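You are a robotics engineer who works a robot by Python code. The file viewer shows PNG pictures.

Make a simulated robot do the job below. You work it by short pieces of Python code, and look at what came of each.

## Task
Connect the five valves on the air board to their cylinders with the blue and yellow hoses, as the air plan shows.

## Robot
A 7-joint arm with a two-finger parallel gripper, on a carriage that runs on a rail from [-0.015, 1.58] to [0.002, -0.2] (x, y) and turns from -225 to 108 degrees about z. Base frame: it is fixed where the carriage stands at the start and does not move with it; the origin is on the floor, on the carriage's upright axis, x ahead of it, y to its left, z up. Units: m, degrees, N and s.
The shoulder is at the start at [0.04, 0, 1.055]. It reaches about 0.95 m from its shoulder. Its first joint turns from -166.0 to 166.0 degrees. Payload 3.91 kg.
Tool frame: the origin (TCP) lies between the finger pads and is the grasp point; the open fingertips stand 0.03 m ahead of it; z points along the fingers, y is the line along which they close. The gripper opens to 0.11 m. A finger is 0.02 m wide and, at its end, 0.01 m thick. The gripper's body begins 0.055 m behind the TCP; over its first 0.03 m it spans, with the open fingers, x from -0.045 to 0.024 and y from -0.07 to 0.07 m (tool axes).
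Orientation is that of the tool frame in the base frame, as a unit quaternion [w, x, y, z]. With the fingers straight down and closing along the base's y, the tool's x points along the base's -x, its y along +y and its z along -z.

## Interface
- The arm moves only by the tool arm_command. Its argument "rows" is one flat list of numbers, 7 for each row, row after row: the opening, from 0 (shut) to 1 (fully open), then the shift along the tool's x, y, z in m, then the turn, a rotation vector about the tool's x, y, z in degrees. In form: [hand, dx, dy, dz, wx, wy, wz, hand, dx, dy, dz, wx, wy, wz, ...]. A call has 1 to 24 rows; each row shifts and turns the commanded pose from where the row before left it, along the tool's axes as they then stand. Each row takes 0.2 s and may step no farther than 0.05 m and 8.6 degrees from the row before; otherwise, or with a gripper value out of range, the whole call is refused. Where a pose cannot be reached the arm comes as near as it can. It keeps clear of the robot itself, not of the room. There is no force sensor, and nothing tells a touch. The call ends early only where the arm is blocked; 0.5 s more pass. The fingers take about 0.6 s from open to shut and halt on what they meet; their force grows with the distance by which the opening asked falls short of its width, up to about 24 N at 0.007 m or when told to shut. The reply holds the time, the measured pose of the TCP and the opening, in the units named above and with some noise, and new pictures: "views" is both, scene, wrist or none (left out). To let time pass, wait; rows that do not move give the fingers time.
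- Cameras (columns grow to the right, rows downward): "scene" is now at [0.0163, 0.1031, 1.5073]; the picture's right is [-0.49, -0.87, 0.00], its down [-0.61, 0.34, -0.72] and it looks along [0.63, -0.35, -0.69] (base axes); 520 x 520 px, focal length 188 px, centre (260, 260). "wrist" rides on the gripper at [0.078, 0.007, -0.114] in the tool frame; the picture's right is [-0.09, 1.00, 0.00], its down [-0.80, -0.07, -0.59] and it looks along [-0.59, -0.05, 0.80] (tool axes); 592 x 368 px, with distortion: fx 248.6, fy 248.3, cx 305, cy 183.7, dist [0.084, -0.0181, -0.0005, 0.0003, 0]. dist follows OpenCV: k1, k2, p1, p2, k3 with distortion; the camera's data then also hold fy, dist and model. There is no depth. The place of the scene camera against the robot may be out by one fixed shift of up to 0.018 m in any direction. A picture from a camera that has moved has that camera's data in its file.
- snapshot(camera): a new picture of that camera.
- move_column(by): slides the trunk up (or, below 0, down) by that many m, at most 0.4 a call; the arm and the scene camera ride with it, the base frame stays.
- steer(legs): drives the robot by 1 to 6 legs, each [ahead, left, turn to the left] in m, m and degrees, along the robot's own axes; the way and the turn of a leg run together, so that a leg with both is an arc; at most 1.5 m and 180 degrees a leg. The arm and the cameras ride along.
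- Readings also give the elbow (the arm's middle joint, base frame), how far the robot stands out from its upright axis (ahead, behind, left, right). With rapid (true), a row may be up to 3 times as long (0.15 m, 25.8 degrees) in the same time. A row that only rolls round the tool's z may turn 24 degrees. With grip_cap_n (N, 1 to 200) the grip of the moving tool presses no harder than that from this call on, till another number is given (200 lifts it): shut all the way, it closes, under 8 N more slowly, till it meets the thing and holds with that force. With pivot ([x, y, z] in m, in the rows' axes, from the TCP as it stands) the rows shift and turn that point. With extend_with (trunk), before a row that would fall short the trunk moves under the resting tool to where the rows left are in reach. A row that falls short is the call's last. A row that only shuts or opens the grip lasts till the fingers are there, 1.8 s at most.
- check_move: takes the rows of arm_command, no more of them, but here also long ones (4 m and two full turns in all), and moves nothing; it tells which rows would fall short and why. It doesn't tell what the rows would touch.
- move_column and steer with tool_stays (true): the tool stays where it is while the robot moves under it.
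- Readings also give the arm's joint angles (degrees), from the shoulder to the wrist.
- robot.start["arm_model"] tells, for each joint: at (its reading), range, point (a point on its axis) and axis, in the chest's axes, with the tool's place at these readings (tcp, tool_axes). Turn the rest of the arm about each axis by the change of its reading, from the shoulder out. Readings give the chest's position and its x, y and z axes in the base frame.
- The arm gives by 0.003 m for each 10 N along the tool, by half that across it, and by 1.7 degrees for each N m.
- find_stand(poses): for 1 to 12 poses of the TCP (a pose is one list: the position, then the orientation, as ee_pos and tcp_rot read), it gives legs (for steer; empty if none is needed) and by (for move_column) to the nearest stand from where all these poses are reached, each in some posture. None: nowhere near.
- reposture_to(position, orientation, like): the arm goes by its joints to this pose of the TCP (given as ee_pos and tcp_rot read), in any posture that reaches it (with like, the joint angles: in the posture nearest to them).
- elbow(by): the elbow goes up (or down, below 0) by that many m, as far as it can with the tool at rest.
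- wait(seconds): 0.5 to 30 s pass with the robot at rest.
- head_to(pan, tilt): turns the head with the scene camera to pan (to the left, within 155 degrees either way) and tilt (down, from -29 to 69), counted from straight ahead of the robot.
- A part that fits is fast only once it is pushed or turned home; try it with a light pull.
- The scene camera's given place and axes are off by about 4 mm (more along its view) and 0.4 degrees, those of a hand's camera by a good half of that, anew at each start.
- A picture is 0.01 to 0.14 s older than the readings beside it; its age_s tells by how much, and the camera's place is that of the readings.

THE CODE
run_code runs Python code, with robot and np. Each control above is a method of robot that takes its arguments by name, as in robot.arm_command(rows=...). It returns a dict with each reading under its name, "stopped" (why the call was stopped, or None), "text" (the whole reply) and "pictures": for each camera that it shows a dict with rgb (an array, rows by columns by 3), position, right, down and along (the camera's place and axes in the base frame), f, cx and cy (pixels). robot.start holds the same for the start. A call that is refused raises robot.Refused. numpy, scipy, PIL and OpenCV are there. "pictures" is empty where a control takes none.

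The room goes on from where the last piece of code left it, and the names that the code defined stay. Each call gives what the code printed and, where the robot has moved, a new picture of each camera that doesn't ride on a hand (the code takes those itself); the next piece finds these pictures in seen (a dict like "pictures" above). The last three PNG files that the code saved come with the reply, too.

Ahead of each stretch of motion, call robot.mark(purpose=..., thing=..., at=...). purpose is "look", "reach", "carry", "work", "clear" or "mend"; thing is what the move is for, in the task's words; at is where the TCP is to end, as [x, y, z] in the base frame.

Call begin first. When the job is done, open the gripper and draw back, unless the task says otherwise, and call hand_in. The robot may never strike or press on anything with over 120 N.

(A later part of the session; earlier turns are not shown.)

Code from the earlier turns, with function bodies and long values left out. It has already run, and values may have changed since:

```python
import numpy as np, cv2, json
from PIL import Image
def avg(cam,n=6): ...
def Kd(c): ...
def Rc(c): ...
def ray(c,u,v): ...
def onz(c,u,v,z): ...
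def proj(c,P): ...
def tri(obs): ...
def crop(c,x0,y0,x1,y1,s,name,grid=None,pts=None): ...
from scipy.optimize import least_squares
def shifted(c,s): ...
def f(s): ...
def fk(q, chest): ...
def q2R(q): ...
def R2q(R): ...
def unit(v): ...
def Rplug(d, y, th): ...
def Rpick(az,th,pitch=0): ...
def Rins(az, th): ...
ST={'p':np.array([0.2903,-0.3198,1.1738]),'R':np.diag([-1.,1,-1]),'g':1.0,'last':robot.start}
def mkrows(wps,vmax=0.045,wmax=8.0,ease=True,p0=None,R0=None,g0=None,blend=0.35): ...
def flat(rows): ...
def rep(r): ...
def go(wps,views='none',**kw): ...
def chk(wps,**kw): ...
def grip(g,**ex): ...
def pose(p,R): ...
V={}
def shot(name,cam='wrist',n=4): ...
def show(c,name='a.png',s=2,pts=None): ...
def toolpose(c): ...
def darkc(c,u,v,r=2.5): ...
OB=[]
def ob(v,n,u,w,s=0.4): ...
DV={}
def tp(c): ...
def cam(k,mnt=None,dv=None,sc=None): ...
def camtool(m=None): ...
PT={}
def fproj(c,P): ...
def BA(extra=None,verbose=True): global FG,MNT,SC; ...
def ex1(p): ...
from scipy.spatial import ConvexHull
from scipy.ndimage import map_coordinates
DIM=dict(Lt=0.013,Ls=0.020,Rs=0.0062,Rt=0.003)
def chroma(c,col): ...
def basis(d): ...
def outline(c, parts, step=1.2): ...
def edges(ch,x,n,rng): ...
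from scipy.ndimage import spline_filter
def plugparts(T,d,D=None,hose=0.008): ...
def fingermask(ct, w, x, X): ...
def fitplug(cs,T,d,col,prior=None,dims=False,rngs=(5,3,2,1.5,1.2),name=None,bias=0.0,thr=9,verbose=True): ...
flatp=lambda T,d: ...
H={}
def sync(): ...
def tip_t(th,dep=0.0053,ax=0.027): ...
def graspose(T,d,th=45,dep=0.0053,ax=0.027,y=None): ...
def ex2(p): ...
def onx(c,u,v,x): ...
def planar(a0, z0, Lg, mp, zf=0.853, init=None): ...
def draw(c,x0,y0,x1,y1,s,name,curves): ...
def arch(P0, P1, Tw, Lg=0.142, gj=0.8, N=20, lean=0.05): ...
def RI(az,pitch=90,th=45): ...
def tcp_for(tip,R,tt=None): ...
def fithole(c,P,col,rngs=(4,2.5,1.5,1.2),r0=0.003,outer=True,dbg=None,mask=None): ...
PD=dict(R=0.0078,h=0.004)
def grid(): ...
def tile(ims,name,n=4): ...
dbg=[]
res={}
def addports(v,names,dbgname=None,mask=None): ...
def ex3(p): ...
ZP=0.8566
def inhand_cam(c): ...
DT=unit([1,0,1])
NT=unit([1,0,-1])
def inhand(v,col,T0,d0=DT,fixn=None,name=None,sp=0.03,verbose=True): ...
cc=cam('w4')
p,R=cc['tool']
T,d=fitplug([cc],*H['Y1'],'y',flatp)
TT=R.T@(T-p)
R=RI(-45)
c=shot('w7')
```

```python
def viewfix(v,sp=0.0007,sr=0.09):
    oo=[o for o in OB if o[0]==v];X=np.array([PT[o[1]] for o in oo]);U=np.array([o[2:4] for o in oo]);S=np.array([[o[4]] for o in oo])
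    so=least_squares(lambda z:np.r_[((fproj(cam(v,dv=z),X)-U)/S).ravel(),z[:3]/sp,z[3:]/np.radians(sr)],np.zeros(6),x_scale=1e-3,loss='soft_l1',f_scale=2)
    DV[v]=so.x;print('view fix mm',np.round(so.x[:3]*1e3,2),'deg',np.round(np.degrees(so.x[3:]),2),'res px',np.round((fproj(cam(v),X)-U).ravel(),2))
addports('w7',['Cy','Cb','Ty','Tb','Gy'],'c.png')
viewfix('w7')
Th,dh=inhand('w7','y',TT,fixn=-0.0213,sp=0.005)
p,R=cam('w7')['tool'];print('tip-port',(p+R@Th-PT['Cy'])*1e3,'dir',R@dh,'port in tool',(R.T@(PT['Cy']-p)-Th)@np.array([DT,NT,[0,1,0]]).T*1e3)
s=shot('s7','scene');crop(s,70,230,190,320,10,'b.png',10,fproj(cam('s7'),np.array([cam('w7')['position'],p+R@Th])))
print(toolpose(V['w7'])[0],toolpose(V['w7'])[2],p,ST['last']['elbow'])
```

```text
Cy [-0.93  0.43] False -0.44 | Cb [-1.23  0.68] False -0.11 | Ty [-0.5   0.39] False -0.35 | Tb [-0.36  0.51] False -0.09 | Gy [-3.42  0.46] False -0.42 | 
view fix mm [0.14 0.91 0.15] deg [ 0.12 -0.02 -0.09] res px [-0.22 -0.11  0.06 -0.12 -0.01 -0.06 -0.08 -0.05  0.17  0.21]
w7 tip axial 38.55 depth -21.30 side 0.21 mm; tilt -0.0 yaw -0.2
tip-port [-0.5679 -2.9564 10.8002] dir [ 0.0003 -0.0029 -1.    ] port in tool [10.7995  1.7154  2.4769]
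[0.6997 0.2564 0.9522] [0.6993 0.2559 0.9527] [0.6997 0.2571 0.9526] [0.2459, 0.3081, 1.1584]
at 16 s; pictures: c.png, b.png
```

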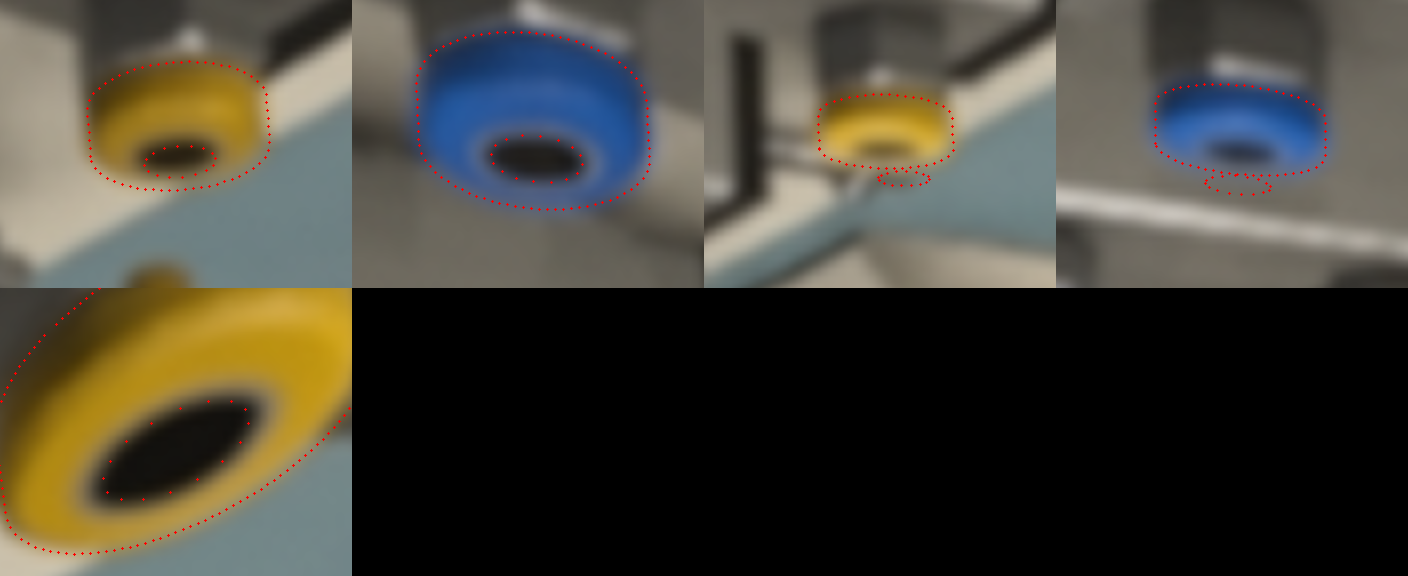

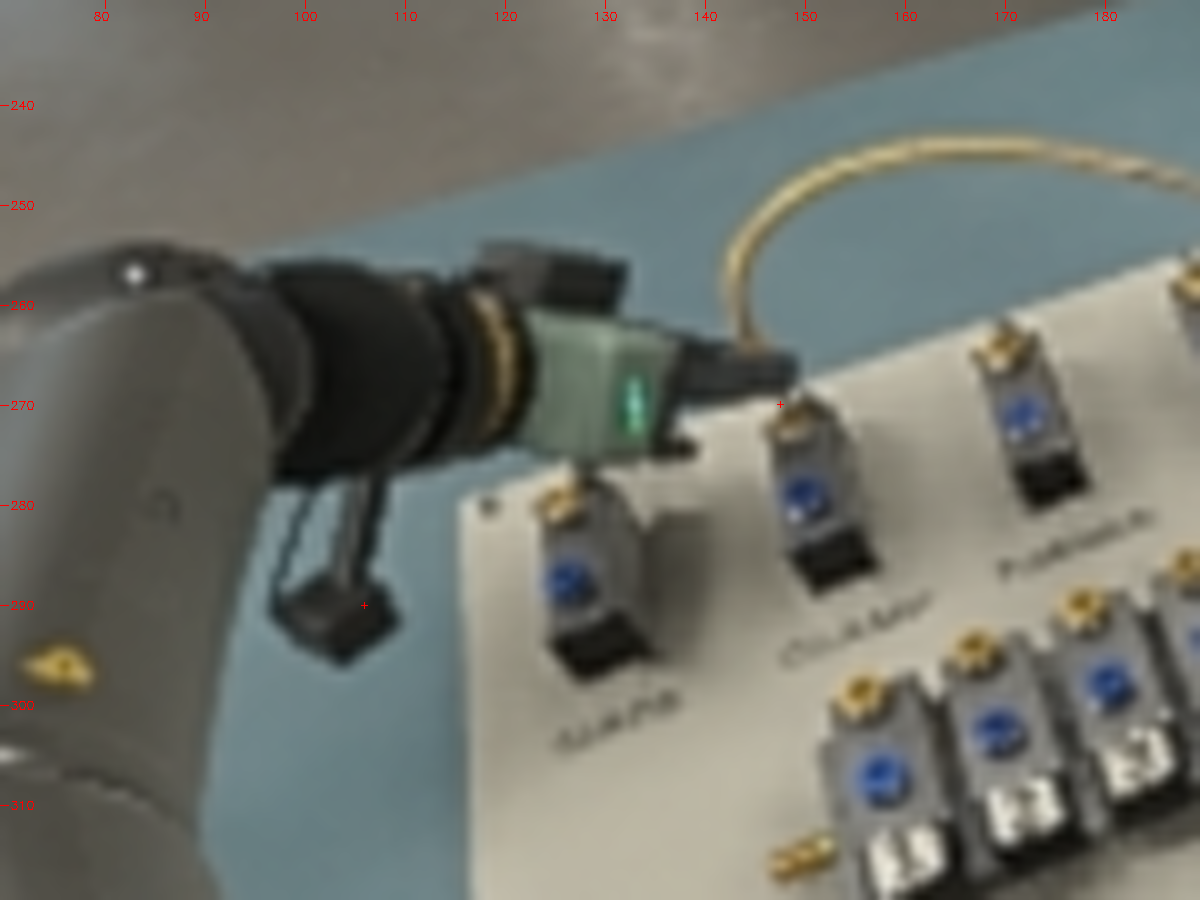

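```python
def tipmask(Th,dh):
    ct=camtool();hs=[ConvexHull(np.array([s[4] for s in outline(ct,[q])])).equations for q in plugparts(Th,dh)[:2]]
    return lambda x:np.any([(x@h[:,:2].T+h[:,2]).max(1)<2.5 for h in hs],0)
NV=[7]
def measure(port,others,col,Th,dh,refit=True,pic=True):
    NV[0]+=1;v='w%d'%NV[0];c=shot(v)
    addports(v,[port]+others,None,tipmask(Th,dh));viewfix(v)
    if refit: Th,dh=inhand(v,col,Th,dh,fixn=Th@NT,sp=0.003)
    p,R=cam(v)['tool'];e=p+R@Th-PT[port];print(v,'tip-port mm',np.round(e*1e3,2),'dir',np.round(R@dh,3),'port in tool (ax,depth,side)',np.round((R.T@-e)@np.array([DT,NT,[0,1,0]]).T*1e3,2))
    if pic: crop(c,245,70,365,190,7,'a.png',None,fproj(cam(v),np.array([PT[port],p+R@Th])))
    return e,Th,dh,v
e=p+R@Th-PT['Cy']
r=go([(ST['p']-e+[0,0,0.004],None,0,0.005)])
e,Th,dh,v=measure('Cy',['Cb','Tb','Gy'],'y',Th,dh,refit=False)
```

```text
t 16.4 pos [0.7009, 0.2606, 0.9453] err mm [-0.2 -2.4 -0.3] deg [-0.15  0.05 -0.42] w 0.0109 q [-61.5, 73.3, -66.9, 64.1, 22.3, 52.9, 67.6] stop None
Cy [-0.03 -1.24] False -0.71 | Cb [ 0.14 -0.86] False -0.21 | Tb [ 0.19 -0.66] False -0.22 | Gy [-1.6 -1.2] False -0.82 | 
view fix mm [-0.35  0.5   0.92] deg [ 0.04 -0.03 -0.02] res px [-0.19  0.31 -0.08 -0.14  0.08 -0.1   0.13  0.04]
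w8 tip-port mm [0.31 0.21 4.84] dir [-0.002 -0.005 -1.   ] port in tool (ax,depth,side) [ 4.84  0.07 -0.36]
at 16 s; pictures: scene, a.png
```

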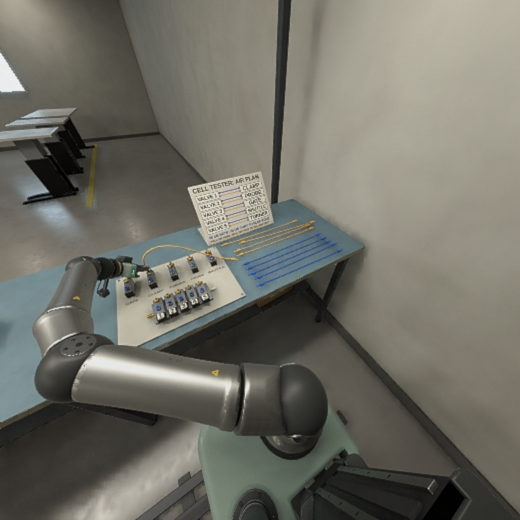

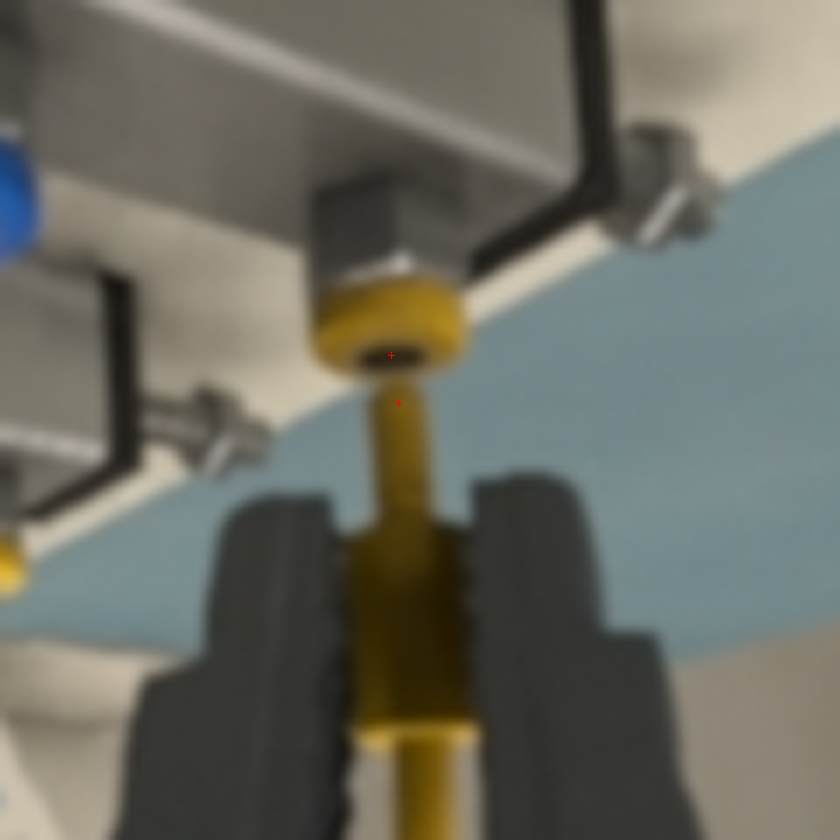

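```python
robot.mark(purpose='work',thing='yellow hose into the CLAMP yellow port',at=list(map(float,ST['p']-[0,0,0.02])))
r=go([(ST['p']+[-0.0002,-0.0002,-0.012],None,0,0.005)])
e,_,_,v=measure('Cy',['Cb','Tb','Gy'],'y',Th,dh,refit=False)
```

```text
t 17.3 pos [0.7005, 0.2614, 0.9373] err mm [-0.4 -1.4  3.7] deg [-0.45 -0.1  -0.5 ] w 0.0109 q [-61.5, 74.2, -66.7, 63.9, 22.2, 52.5, 68.4] stop None
Cy [ 1.18 -0.19] False -0.82 | Cb [1.4  0.63] False -0.0 | Tb [ 0.95 -0.07] False -0.49 | Gy [0.71 0.71] False -0.41 | 
view fix mm [-0.82  0.03  0.04] deg [-0.02 -0.02  0.  ] res px [-0.29  0.34 -0.02 -0.34  0.13  0.12  0.07 -0.01]
w9 tip-port mm [-0.22  0.38 -4.25] dir [ 0.003 -0.011 -1.   ] port in tool (ax,depth,side) [-4.25 -0.46 -0.12]
at 17 s; pictures: scene, a.png
```

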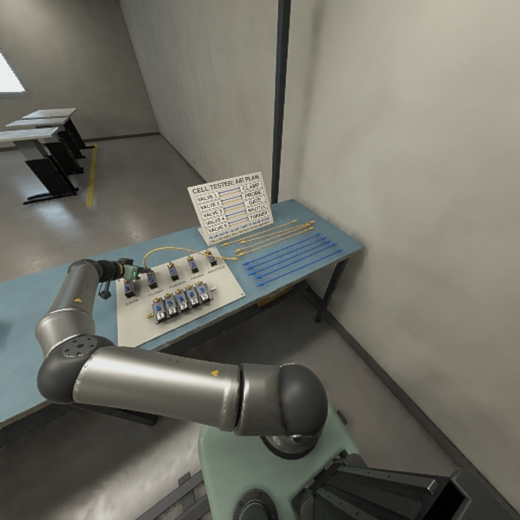

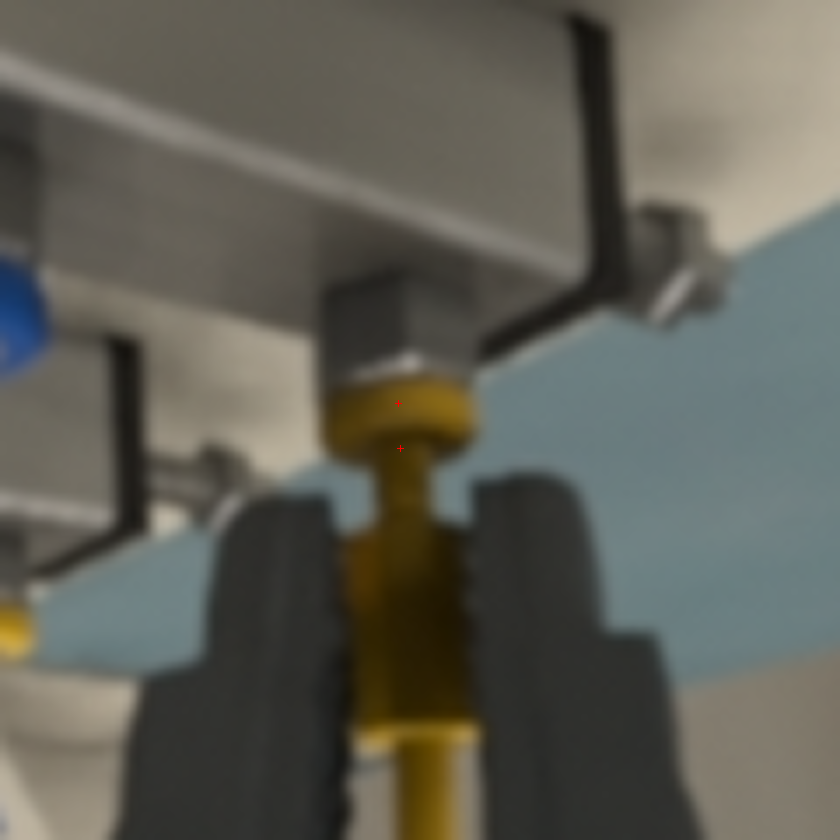

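```python
r=go([(ST['p']+[0,0,-0.011],None,0,0.004)])
e,_,_,v=measure('Cy',['Cb','Tb','Gy'],'y',Th,dh,refit=False)
```

```text
t 18.1 pos [0.7004, 0.2599, 0.9293] err mm [-0.5 -2.9  6.7] deg [-0.57 -0.56 -0.34] w 0.0109 q [-61.7, 75.0, -66.6, 64.2, 22.2, 51.7, 69.0] stop None
Cy [-0.16 -2.12] False -1.52 | Cb [ 0.25 -0.47] False -0.12 | Tb [ 0.5  -0.92] False -0.57 | Gy [-2.04 -0.23] False -0.38 | 
view fix mm [-0.6   0.84  0.8 ] deg [-0.06 -0.03 -0.  ] res px [-0.05  1.37  0.01 -0.31 -0.03  0.1   0.04 -0.13]
w10 tip-port mm [ -0.34   0.56 -11.42] dir [ 0.009 -0.014 -1.   ] port in tool (ax,depth,side) [-11.41  -0.82  -0.16]
at 18 s; pictures: scene, a.png
```

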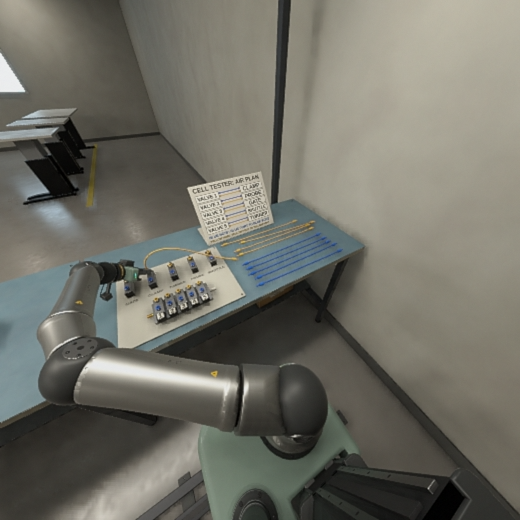

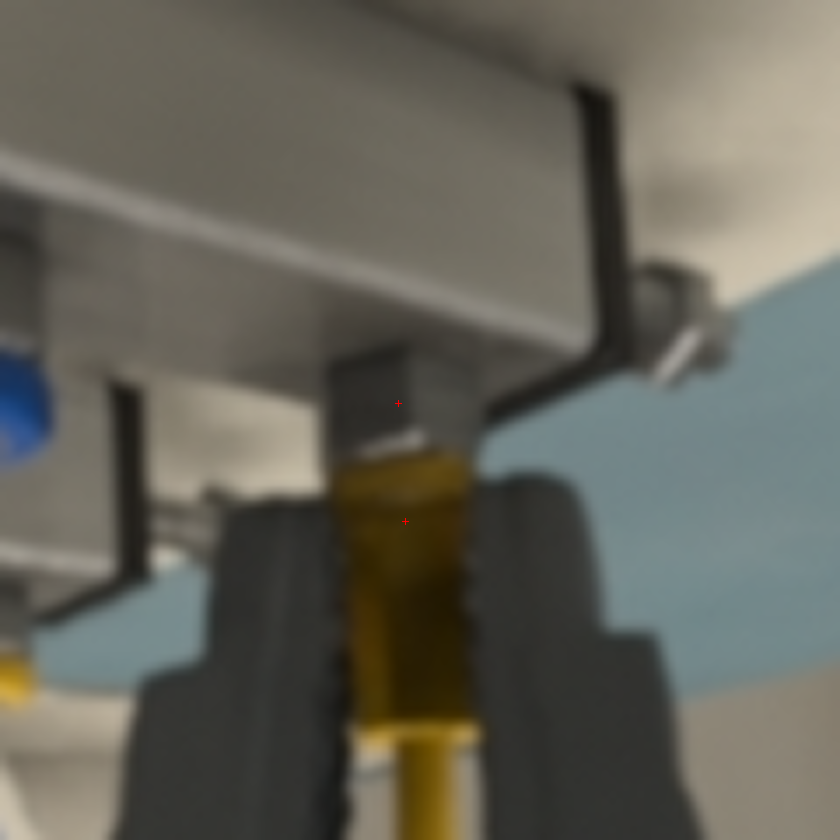

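```python
r=go([(ST['p']+[0,0,-0.003],None,0,0.003)])
e,_,_,v=measure('Cy',['Cb','Tb','Gy'],'y',Th,dh,refit=False)
import shutil;shutil.copy('a.png','b.png')
pseat=np.array(r['ee_pos'])
```

```text
t 18.7 pos [0.7002, 0.2599, 0.9289] err mm [-0.7 -2.9  9.3] deg [-0.71 -0.78 -0.25] w 0.0109 q [-61.8, 75.1, -66.7, 64.2, 22.1, 51.5, 69.2] stop None
Cy [-0.45 -1.81] False -1.6 | Cb [0.16 0.34] False -0.05 | Tb [ 0.55 -0.36] False -0.54 | Gy [-2.82  1.01] False -0.34 | 
view fix mm [-0.69  1.17  0.47] deg [-0.05 -0.03 -0.01] res px [ 0.05  1.69 -0.01 -0.32 -0.08  0.06  0.03 -0.14]
w11 tip-port mm [ -0.2    0.46 -11.81] dir [ 0.013 -0.017 -1.   ] port in tool (ax,depth,side) [-11.79  -0.71  -0.18]
at 19 s; pictures: scene, a.png, b.png
```

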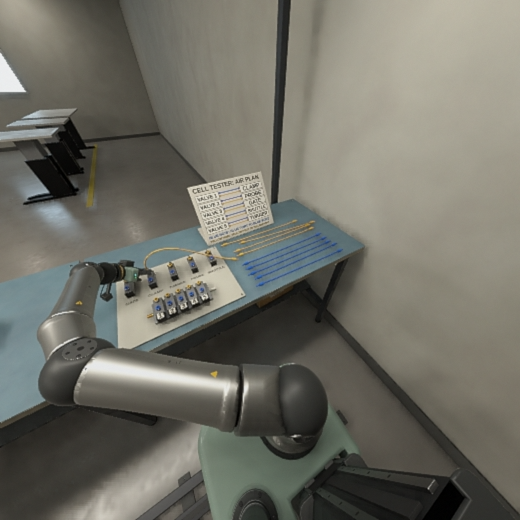

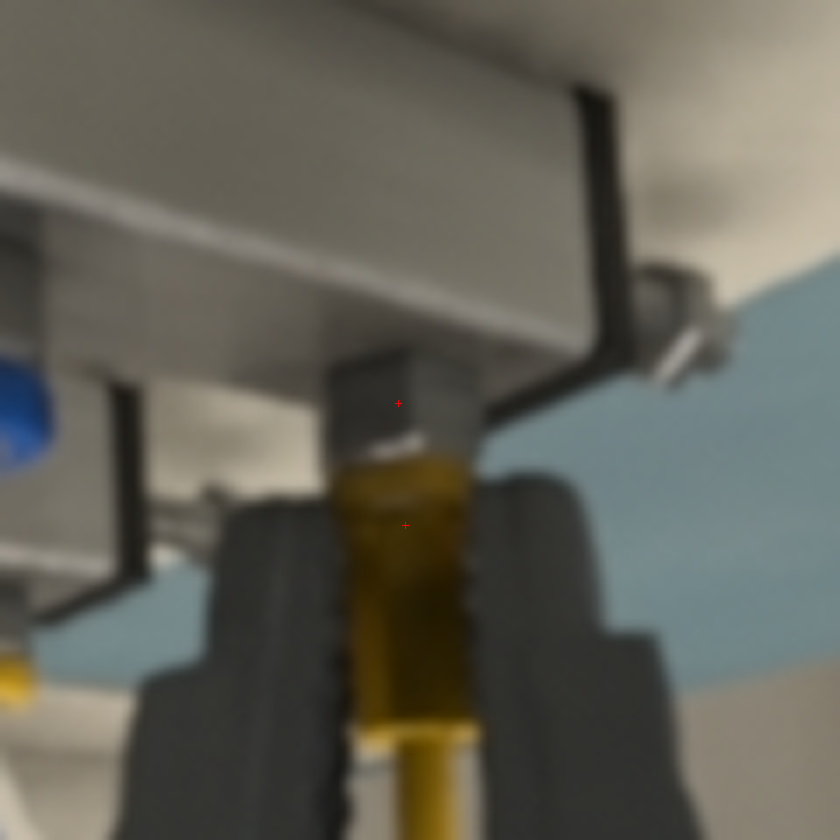

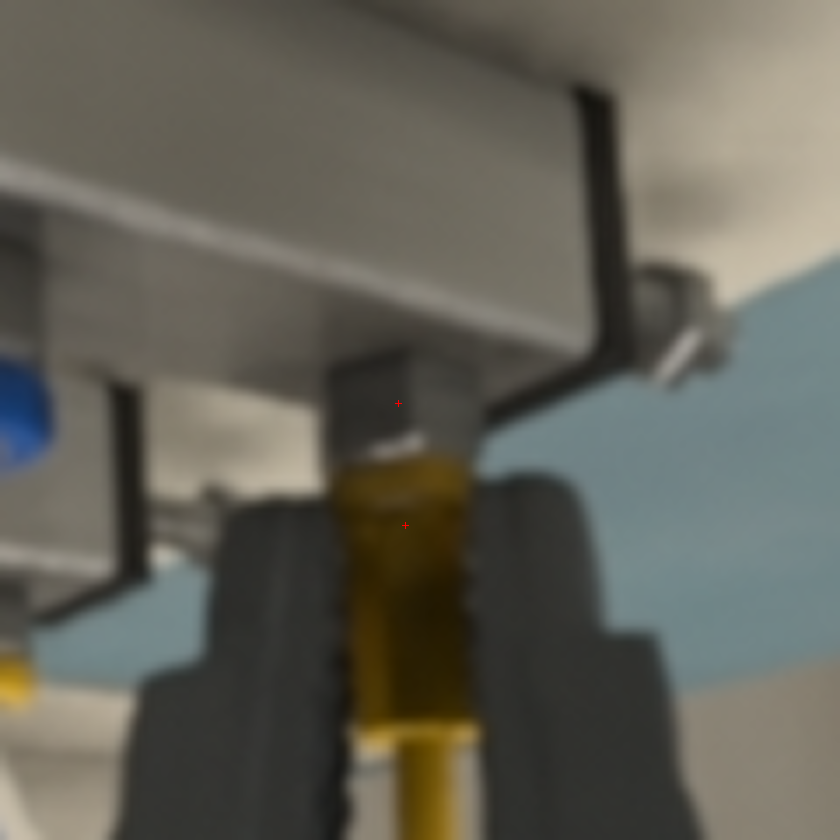

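```python
r=go([(ST['p']+[0,0,0.0135],None,0,0.006)])
e,_,_,v=measure('Cy',['Cb','Tb','Gy'],'y',Th,dh,refit=False)
```

```text
t 19.7 pos [0.7008, 0.2596, 0.9295] err mm [-0.1 -3.2 -3.6] deg [-0.11  0.43 -0.47] w 0.0109 q [-61.2, 74.3, -66.1, 64.0, 22.3, 52.2, 68.4] stop None
Cy [-0.95 -2.09] False -1.57 | Cb [-0.61 -0.3 ] False -0.09 | Tb [-0.22 -0.66] False -0.55 | Gy [-3.14 -0.41] False -0.48 | 
view fix mm [-0.16  1.04  0.77] deg [-0.01 -0.04 -0.01] res px [ 0.03  1.4  -0.06 -0.39  0.02  0.01  0.05 -0.05]
w12 tip-port mm [ -0.37   0.55 -11.66] dir [-0.007 -0.005 -1.   ] port in tool (ax,depth,side) [-11.66  -0.63  -0.2 ]
at 20 s; pictures: scene, a.png
```

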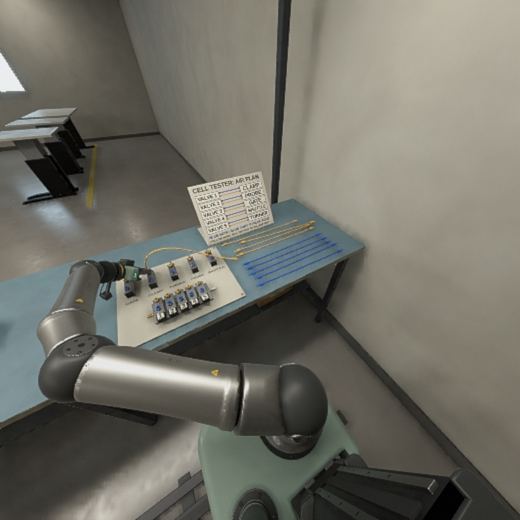

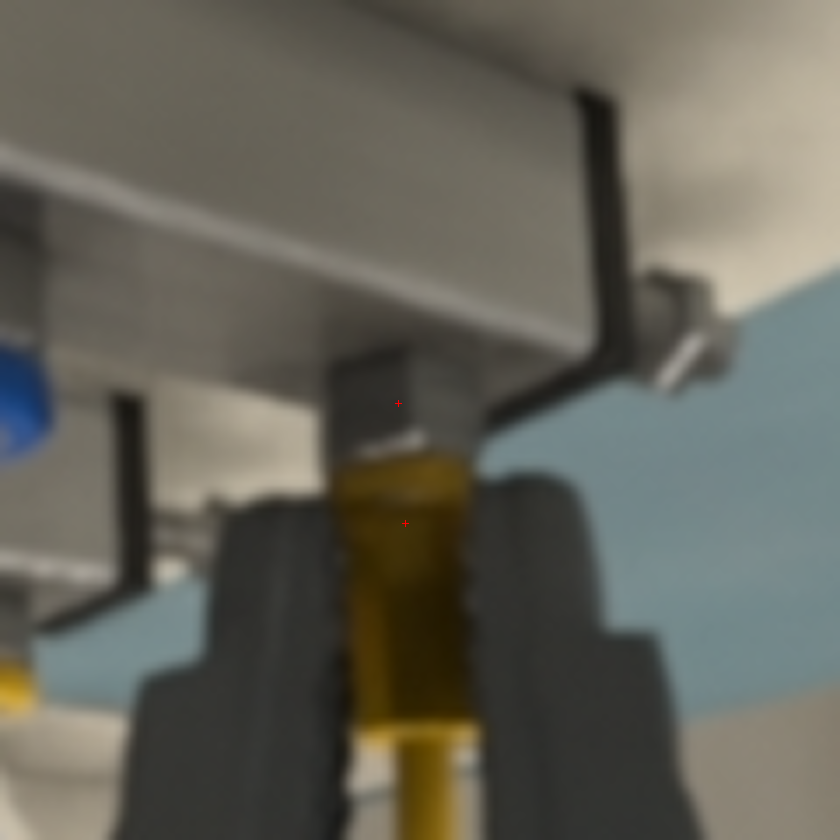

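```python
robot.mark(purpose='clear',thing='yellow hose at the CLAMP port',at=list(map(float,ST['p'])))
r=grip(0.25)
NV[0]+=1;v='w%d'%NV[0];c=shot(v,n=10);addports(v,['Cb','Tb','Gy']);viewfix(v)
cc=cam(v);T,d=fitplug([cc],PT['Cy']-[0,0,0.012],[0,0,-1],'y',lambda T,d:list((T[:2]-PT['Cy'][:2])/3e-4)+list(d[:2]/0.01),rngs=(2,1.5,1.2),name='b.png',thr=4);print((T-PT['Cy'])*1e3)
im=np.clip((c['rgb']/255.)**0.6*255,0,255).astype(np.uint8);crop(im,270,100,340,190,12,'a.png',None,fproj(cc,PT['Cy']+np.array([[0,0,0],[0,0,.002],[0,0,.02]])))
```

```text
t 20.3 pos [0.7004, 0.2614, 0.9328] err mm [-0.5 -1.4 -0.3] deg [-0.31 -0.02  0.23] w 0.028 q [-61.5, 74.2, -66.2, 64.2, 22.1, 51.7, 68.2] stop None
Cb [-1.06  0.3 ] False 0.01 | Tb [-0.45 -0.14] False -0.54 | Gy [-2.35  0.35] False -0.41 | 
view fix mm [0.2  0.73 0.14] deg [-0.   -0.01 -0.03] res px [ 0.07 -0.17 -0.08  0.15  0.04  0.05]
T [0.7172 0.2432 0.8916] d [-0.0123  0.0074 -0.9999] az 148.8 pitch 89.2 n [65] rms 0.62 
[  1.7212  -1.8422 -11.7442]
at 20 s; pictures: scene, b.png, a.png
```

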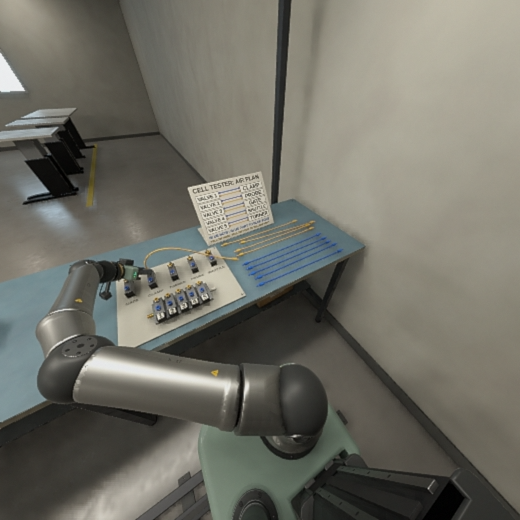

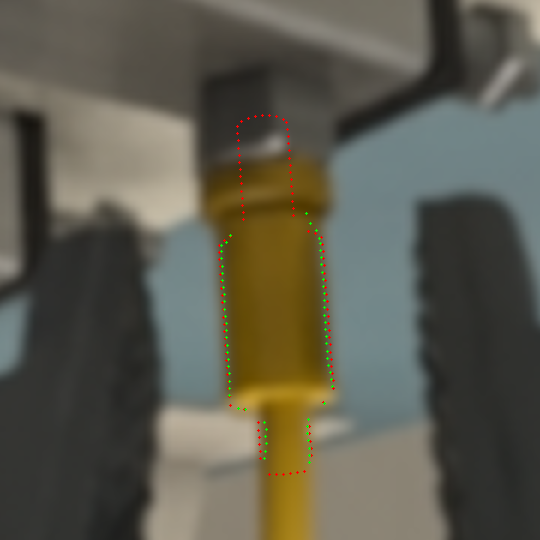

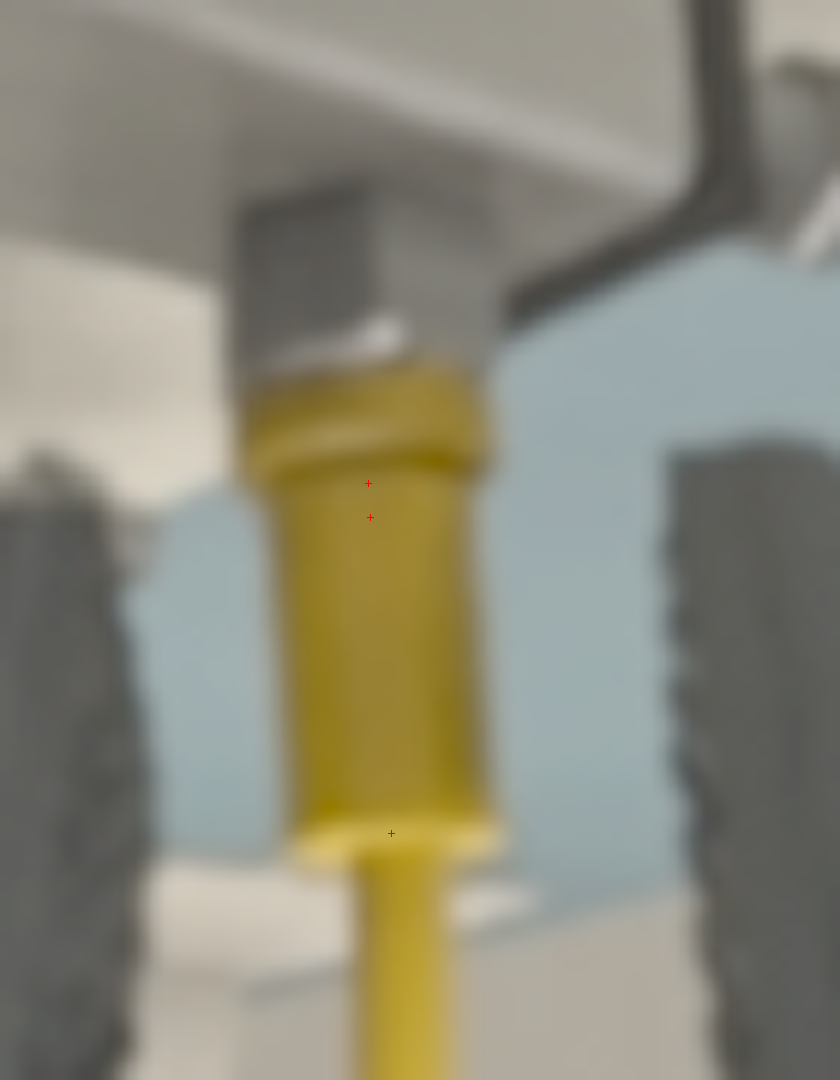

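```python
DIM.update(Lt=0.012,Ls=0.020)
s=shot('s8','scene');crop(s,200,230,270,290,12,'b.png',10);print(onz(cam('s8'),237,258.5,0.853))
def hd(az): return np.array([np.cos(np.radians(az)),np.sin(np.radians(az)),0])
p=ST['p'].copy()
robot.mark(purpose='clear',thing='yellow hose at the CLAMP port',at=list(map(float,p-hd(-45)*0.06+[0,0,0.05])))
w=[(p-hd(-45)*0.035+[0,0,0.02],None,0.27,0.03),([0.60,0.22,1.05],RI(-25,70),0.27),([0.56,-0.06,1.0],RI(25,45),0.27)]
chk(w)
go(w[:1],ease=False)
robot.mark(purpose='reach',thing='yellow hose, free end',at=[0.64,-0.12,0.88])
go(w[1:])
def wshot():
    NV[0]+=1;v='w%d'%NV[0];shot(v);return v
v1=wshot();show(V[v1],'a.png')
```

```text
[ 0.6539 -0.1378  0.853 ]
13 every row is in reach
t 21.2 pos [0.6759, 0.2872, 0.9532] err mm [-0.2 -0.3  0.1] deg [-0.19 -0.12  0.13] w 0.0301 q [-65.8, 72.6, -68.1, 66.2, 22.2, 54.2, 68.8] stop None
t 24.1 pos [0.5593, -0.0596, 1.0001] err mm [-0.7  0.4  0.1] deg [ 0.11  0.02 -0.18] w 0.0301 q [-21.2, 31.5, -37.7, 97.7, 22.2, 58.4, -49.2] stop None
at 24 s; pictures: scene, b.png, a.png
```

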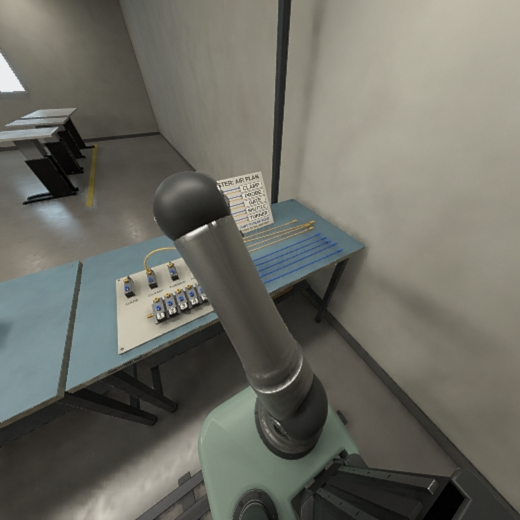

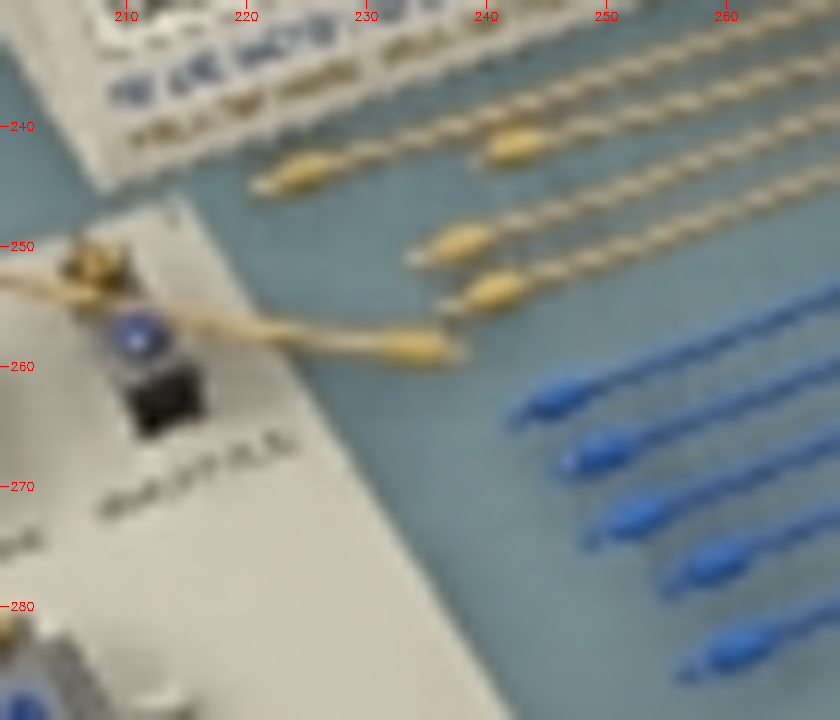

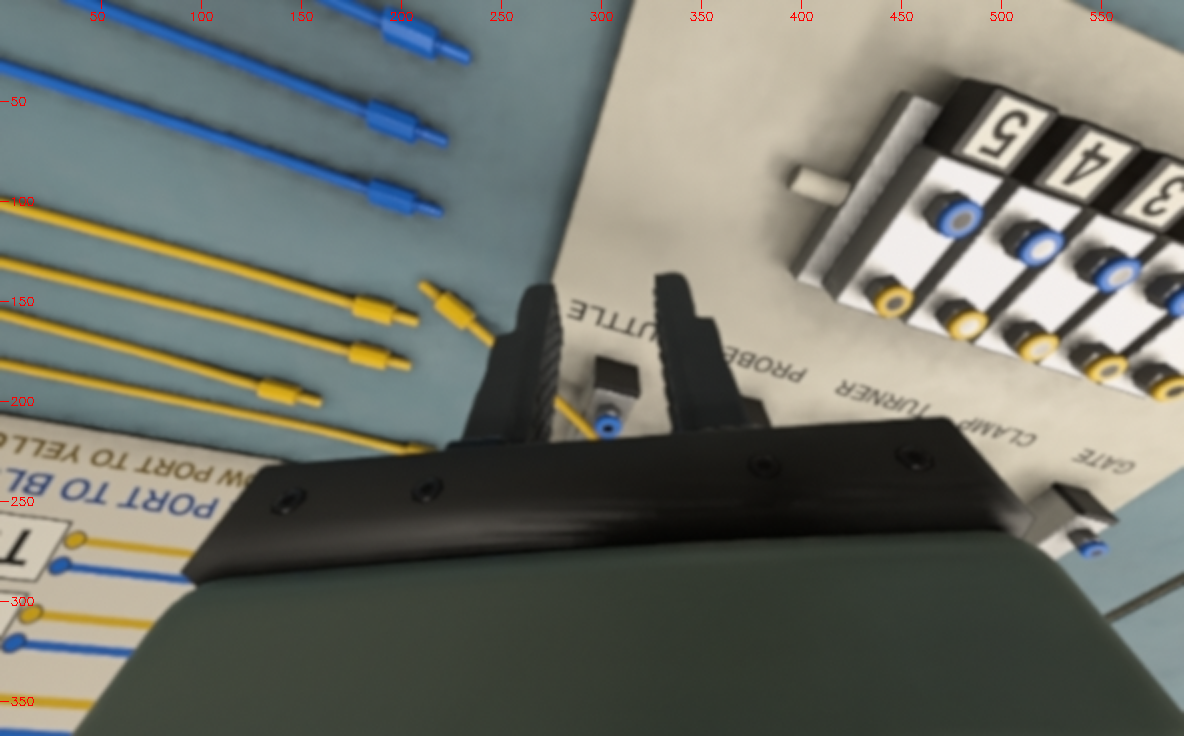

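```python
addports(v1,['v5y','v5b','v4y','v4b','v3y','v3b','v2y','Sb']);viewfix(v1)
c1=cam(v1)
def ontable(T,d,s=3e-4):
    return [(T[2]-(0.8503+0.003*np.sqrt(1-d[2]**2)))/s]
T0=onz(c1,210.5,141.5,0.8533);print(T0)
az0=np.degrees(np.arctan2(*(T0-PT['Cy'])[1::-1]));print(az0)
d0=hd(az0)*np.cos(.3)-[0,0,np.sin(.3)]
T,d=fitplug([c1],T0,d0,'y',lambda T,d:ontable(T,d)+[(np.degrees(np.arctan2(d[1],d[0]))-az0)/2],rngs=(3,2,1.5,1.2),name='b.png')
pg,Rg=graspose(T,d);print(pg,Rg[:,2])
r=go([(pg+[0,0,0.05],Rg,0.25)])
v2=wshot();show(V[v2],'a.png')
```

```text
v5y [ 0.19 -0.03] True -0.3 | v5b [0.1  0.09] True -0.26 | v4y [0.08 0.01] True -0.31 | v4b [0.26 0.23] False -0.42 | v3y [-0.14 -0.11] True -0.47 | v3b [-0.16 -0.09] True -0.52 | v2y [-0.24 -0.16] True -0.57 | Sb [0.2  0.13] True -0.09 | 
view fix mm [-0.01 -0.43  0.05] deg [0.08 0.01 0.01] res px [-0.07  0.04 -0.01 -0.02 -0.04 -0.03 -0.27 -0.2   0.08  0.05  0.03  0.07  0.09  0.05  0.01 -0.09]
[ 0.6437 -0.1427  0.8533]
-100.47983430504678
T [ 0.6442 -0.1426  0.8531] d [-0.3414 -0.9118 -0.228 ] az -110.5 pitch 13.2 n [50] rms 0.38 
[ 0.6564 -0.11    0.8845] [-0.1849 -0.4938 -0.8497]
t 26.3 pos [0.6568, -0.1107, 0.9353] err mm [ 0.4 -0.7  0.8] deg [-0.19  0.21 -0.28] w 0.0282 q [-17.6, 57.5, -35.4, 67.4, -1.7, 69.9, -74.4] stop None
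at 26 s; pictures: scene, b.png, a.png
```

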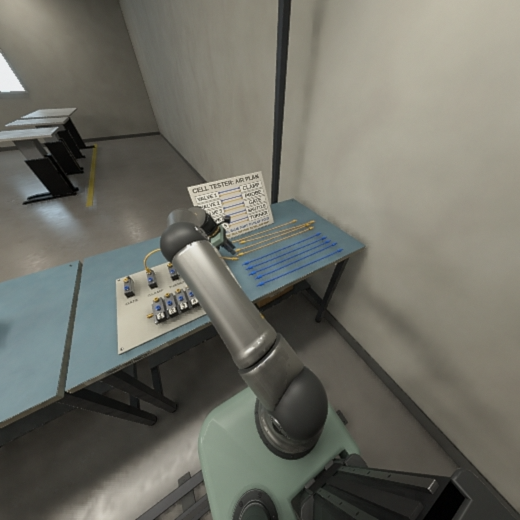

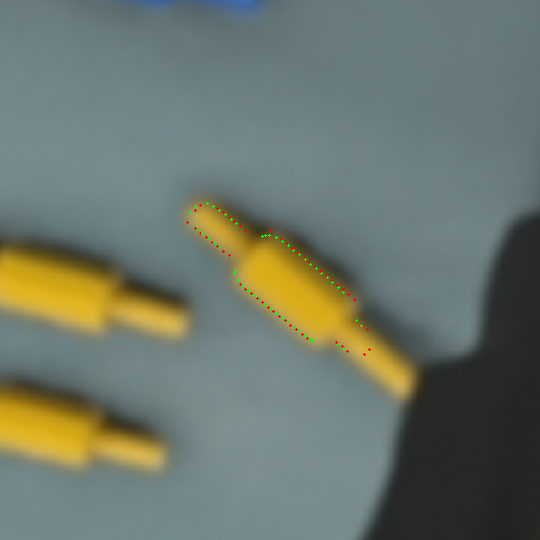

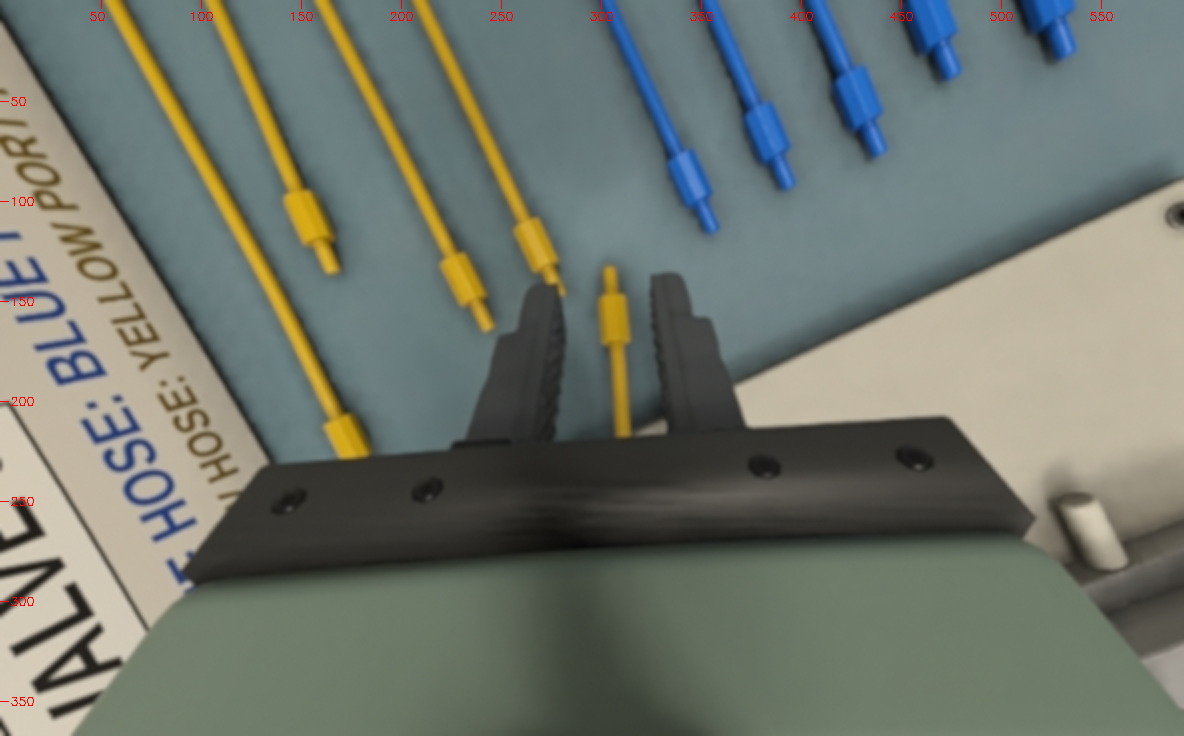

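```python
for k in['B1','B2','B3','B4','Y3','Y5','Y4']:
    H[k]=fitplug([cam('w2'),cam('w3c'),cam('w5')] if k not in('B4',) else [cam('w3c'),cam('w5')],*H[k],k[0].lower(),flatp,rngs=(2,1.5,1.2))
for k,(u,v) in dict(B5=(220,105.5),Y2=(208,160.7)).items():
    H[k]=fitplug([cam(v1)],onz(cam(v1),u,v,ZP),[0,1,0],k[0].lower(),flatp,rngs=(2,1.5,1.2))
def addplugs(v,ks):
    c=cam(v)
    for k in ks:
        T,d=fitplug([c],*H[k],k[0].lower(),flatp,rngs=(3,2,1.5,1.2),verbose=False);PT[k+'m']=H[k][0]-H[k][1]*0.02
        OB[:]=[o for o in OB if not(o[0]==v and o[1]==k+'m')];ob(v,k+'m',*fproj(c,T-d*0.02)[0],0.3)
addplugs(v2,['B3','B4','B5','Y3','Y4']);viewfix(v2)
T,d=fitplug([cam(v1),cam(v2)],T,d,'y',None,rngs=(2,1.5,1.2),name='b.png')
T,d=fitplug([cam(v1),cam(v2)],T,d,'y',ontable,rngs=(2,1.5,1.2))
print(H['Y2'])
```

```text
T [ 0.4538 -0.1384  0.8566] d [0.0139 0.9999 0.0001] az 89.2 pitch -0.0 n [64, 92, 44] rms 0.39 
T [ 0.4918 -0.1509  0.8566] d [-0.0147  0.9999  0.    ] az 90.8 pitch -0.0 n [62, 89, 41] rms 0.37 
T [ 0.5263 -0.1363  0.8566] d [-0.0087  1.      0.0001] az 90.5 pitch -0.0 n [66, 83, 39] rms 0.34 
T [ 0.5629 -0.1407  0.8566] d [ 0.0006  1.     -0.    ] az 90.0 pitch 0.0 n [83, 38] rms 0.29 
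T [ 0.7034 -0.1428  0.8566] d [-0.0135  0.9999 -0.    ] az 90.8 pitch 0.0 n [64, 89, 38] rms 0.32 
T [ 0.7811 -0.1017  0.8566] d [-0.0002  1.      0.0004] az 90.0 pitch -0.0 n [77, 99, 54] rms 0.50 
T [ 0.7528 -0.1925  0.8566] d [0.0597 0.9982 0.    ] az 86.6 pitch -0.0 n [42, 13, 31] rms 0.39 
T [ 0.5975 -0.1376  0.8566] d [-0.0163  0.9999 -0.    ] az 90.9 pitch 0.0 n [67] rms 0.20 
T [ 0.668  -0.1414  0.8566] d [-0.003  1.     0.   ] az 90.2 pitch -0.0 n [54] rms 0.29 
view fix mm [ 0.06  0.2  -0.37] deg [0.01 0.   0.11] res px [-0.17 -0.03 -0.26 -0.6   0.54  0.38 -0.    0.04  0.02  0.14]
T [ 0.6444 -0.1421  0.853 ] d [-0.3237 -0.91   -0.259 ] az -109.6 pitch 15.0 n [47, 68] rms 0.27 
T [ 0.6444 -0.142   0.8531] d [-0.3254 -0.9104 -0.2554] az -109.7 pitch 14.8 n [48, 70] rms 0.27 
(array([ 0.668 , -0.1414,  0.8566]), array([-0.003,  1.   ,  0.   ]))
at 26 s; pictures: b.png
```

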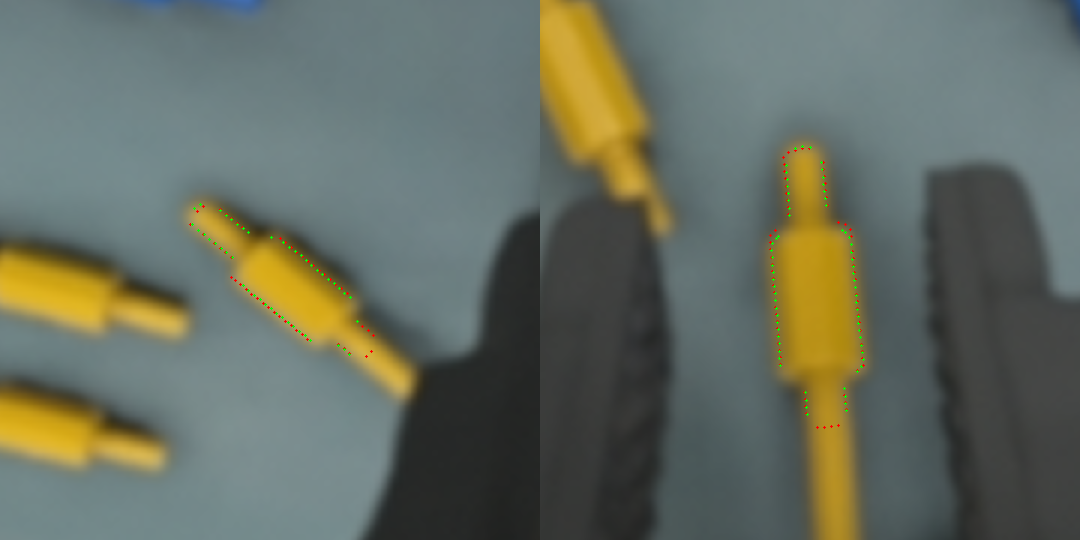

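```python
def descend_grasp(v,T,d,col,dep=0.007,ax=0.0268,g=0.22,th=45):
    pg,Rg=graspose(T,d,th,dep,ax);p,R=cam(v)['tool'];off=ST['p']-p
    r=go([(pg+off*0.7+[0,0,0.012],Rg,g,0.035),(pg+off*0.7,Rg,g,0.012)])
    print('grasp err mm',np.round((np.array(r['ee_pos'])-pg)*1e3,1))
    r=grip(0.0);return wshot()
robot.mark(purpose='reach',thing='yellow hose, free end',at=list(map(float,graspose(T,d)[0])))
v3=descend_grasp(v2,T,d,'y')
addplugs(v3,['B4','B5','Y3','Y4']);viewfix(v3)
cc=cam(v3);cc['w']=0.0135;p,R=cc['tool']
T3,d3=fitplug([cc],T,d,'y',lambda T_,d_:ontable(T_,d_,2e-5)+[(d_[2]-d[2])/0.005],rngs=(3,2,1.5,1.2),name='b.png')
Th=R.T@(T3-p);dh=R.T@d3;print(Th@DT,Th@NT,Th[1],np.degrees(np.arcsin(dh@NT)),np.degrees(np.arcsin(dh[1])));show(V[v3],'a.png')
```

```text
t 27.4 pos [0.6557, -0.1092, 0.8852] err mm [-0.   0.4  1.1] deg [-0.2  -0.09  0.12] w 0.0242 q [-16.8, 59.9, -33.3, 70.1, -0.9, 63.6, -73.6] stop None
grasp err mm [-0.2  0.6  1.4]
t 28.0 pos [0.6555, -0.1089, 0.8851] err mm [-0.2  0.7  1. ] deg [-0.2  -0.09  0.12] w 0.0111 q [-16.9, 59.9, -33.3, 70.1, -0.9, 63.6, -73.6] stop None
view fix mm [-0.33  0.01 -0.04] deg [0.01 0.01 0.03] res px [-0.28 -0.3   0.63  0.54 -0.15 -0.63 -0.    0.31]
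T [ 0.6438 -0.1415  0.8532] d [-0.3097 -0.9181 -0.2473] az -108.6 pitch 14.3 n [104] rms 0.45 
0.040761385047113505 -0.021577348423595755 -0.00033201700212973653 0.41019206760653487 -0.7831218646153264
at 28 s; pictures: scene, b.png, a.png
```

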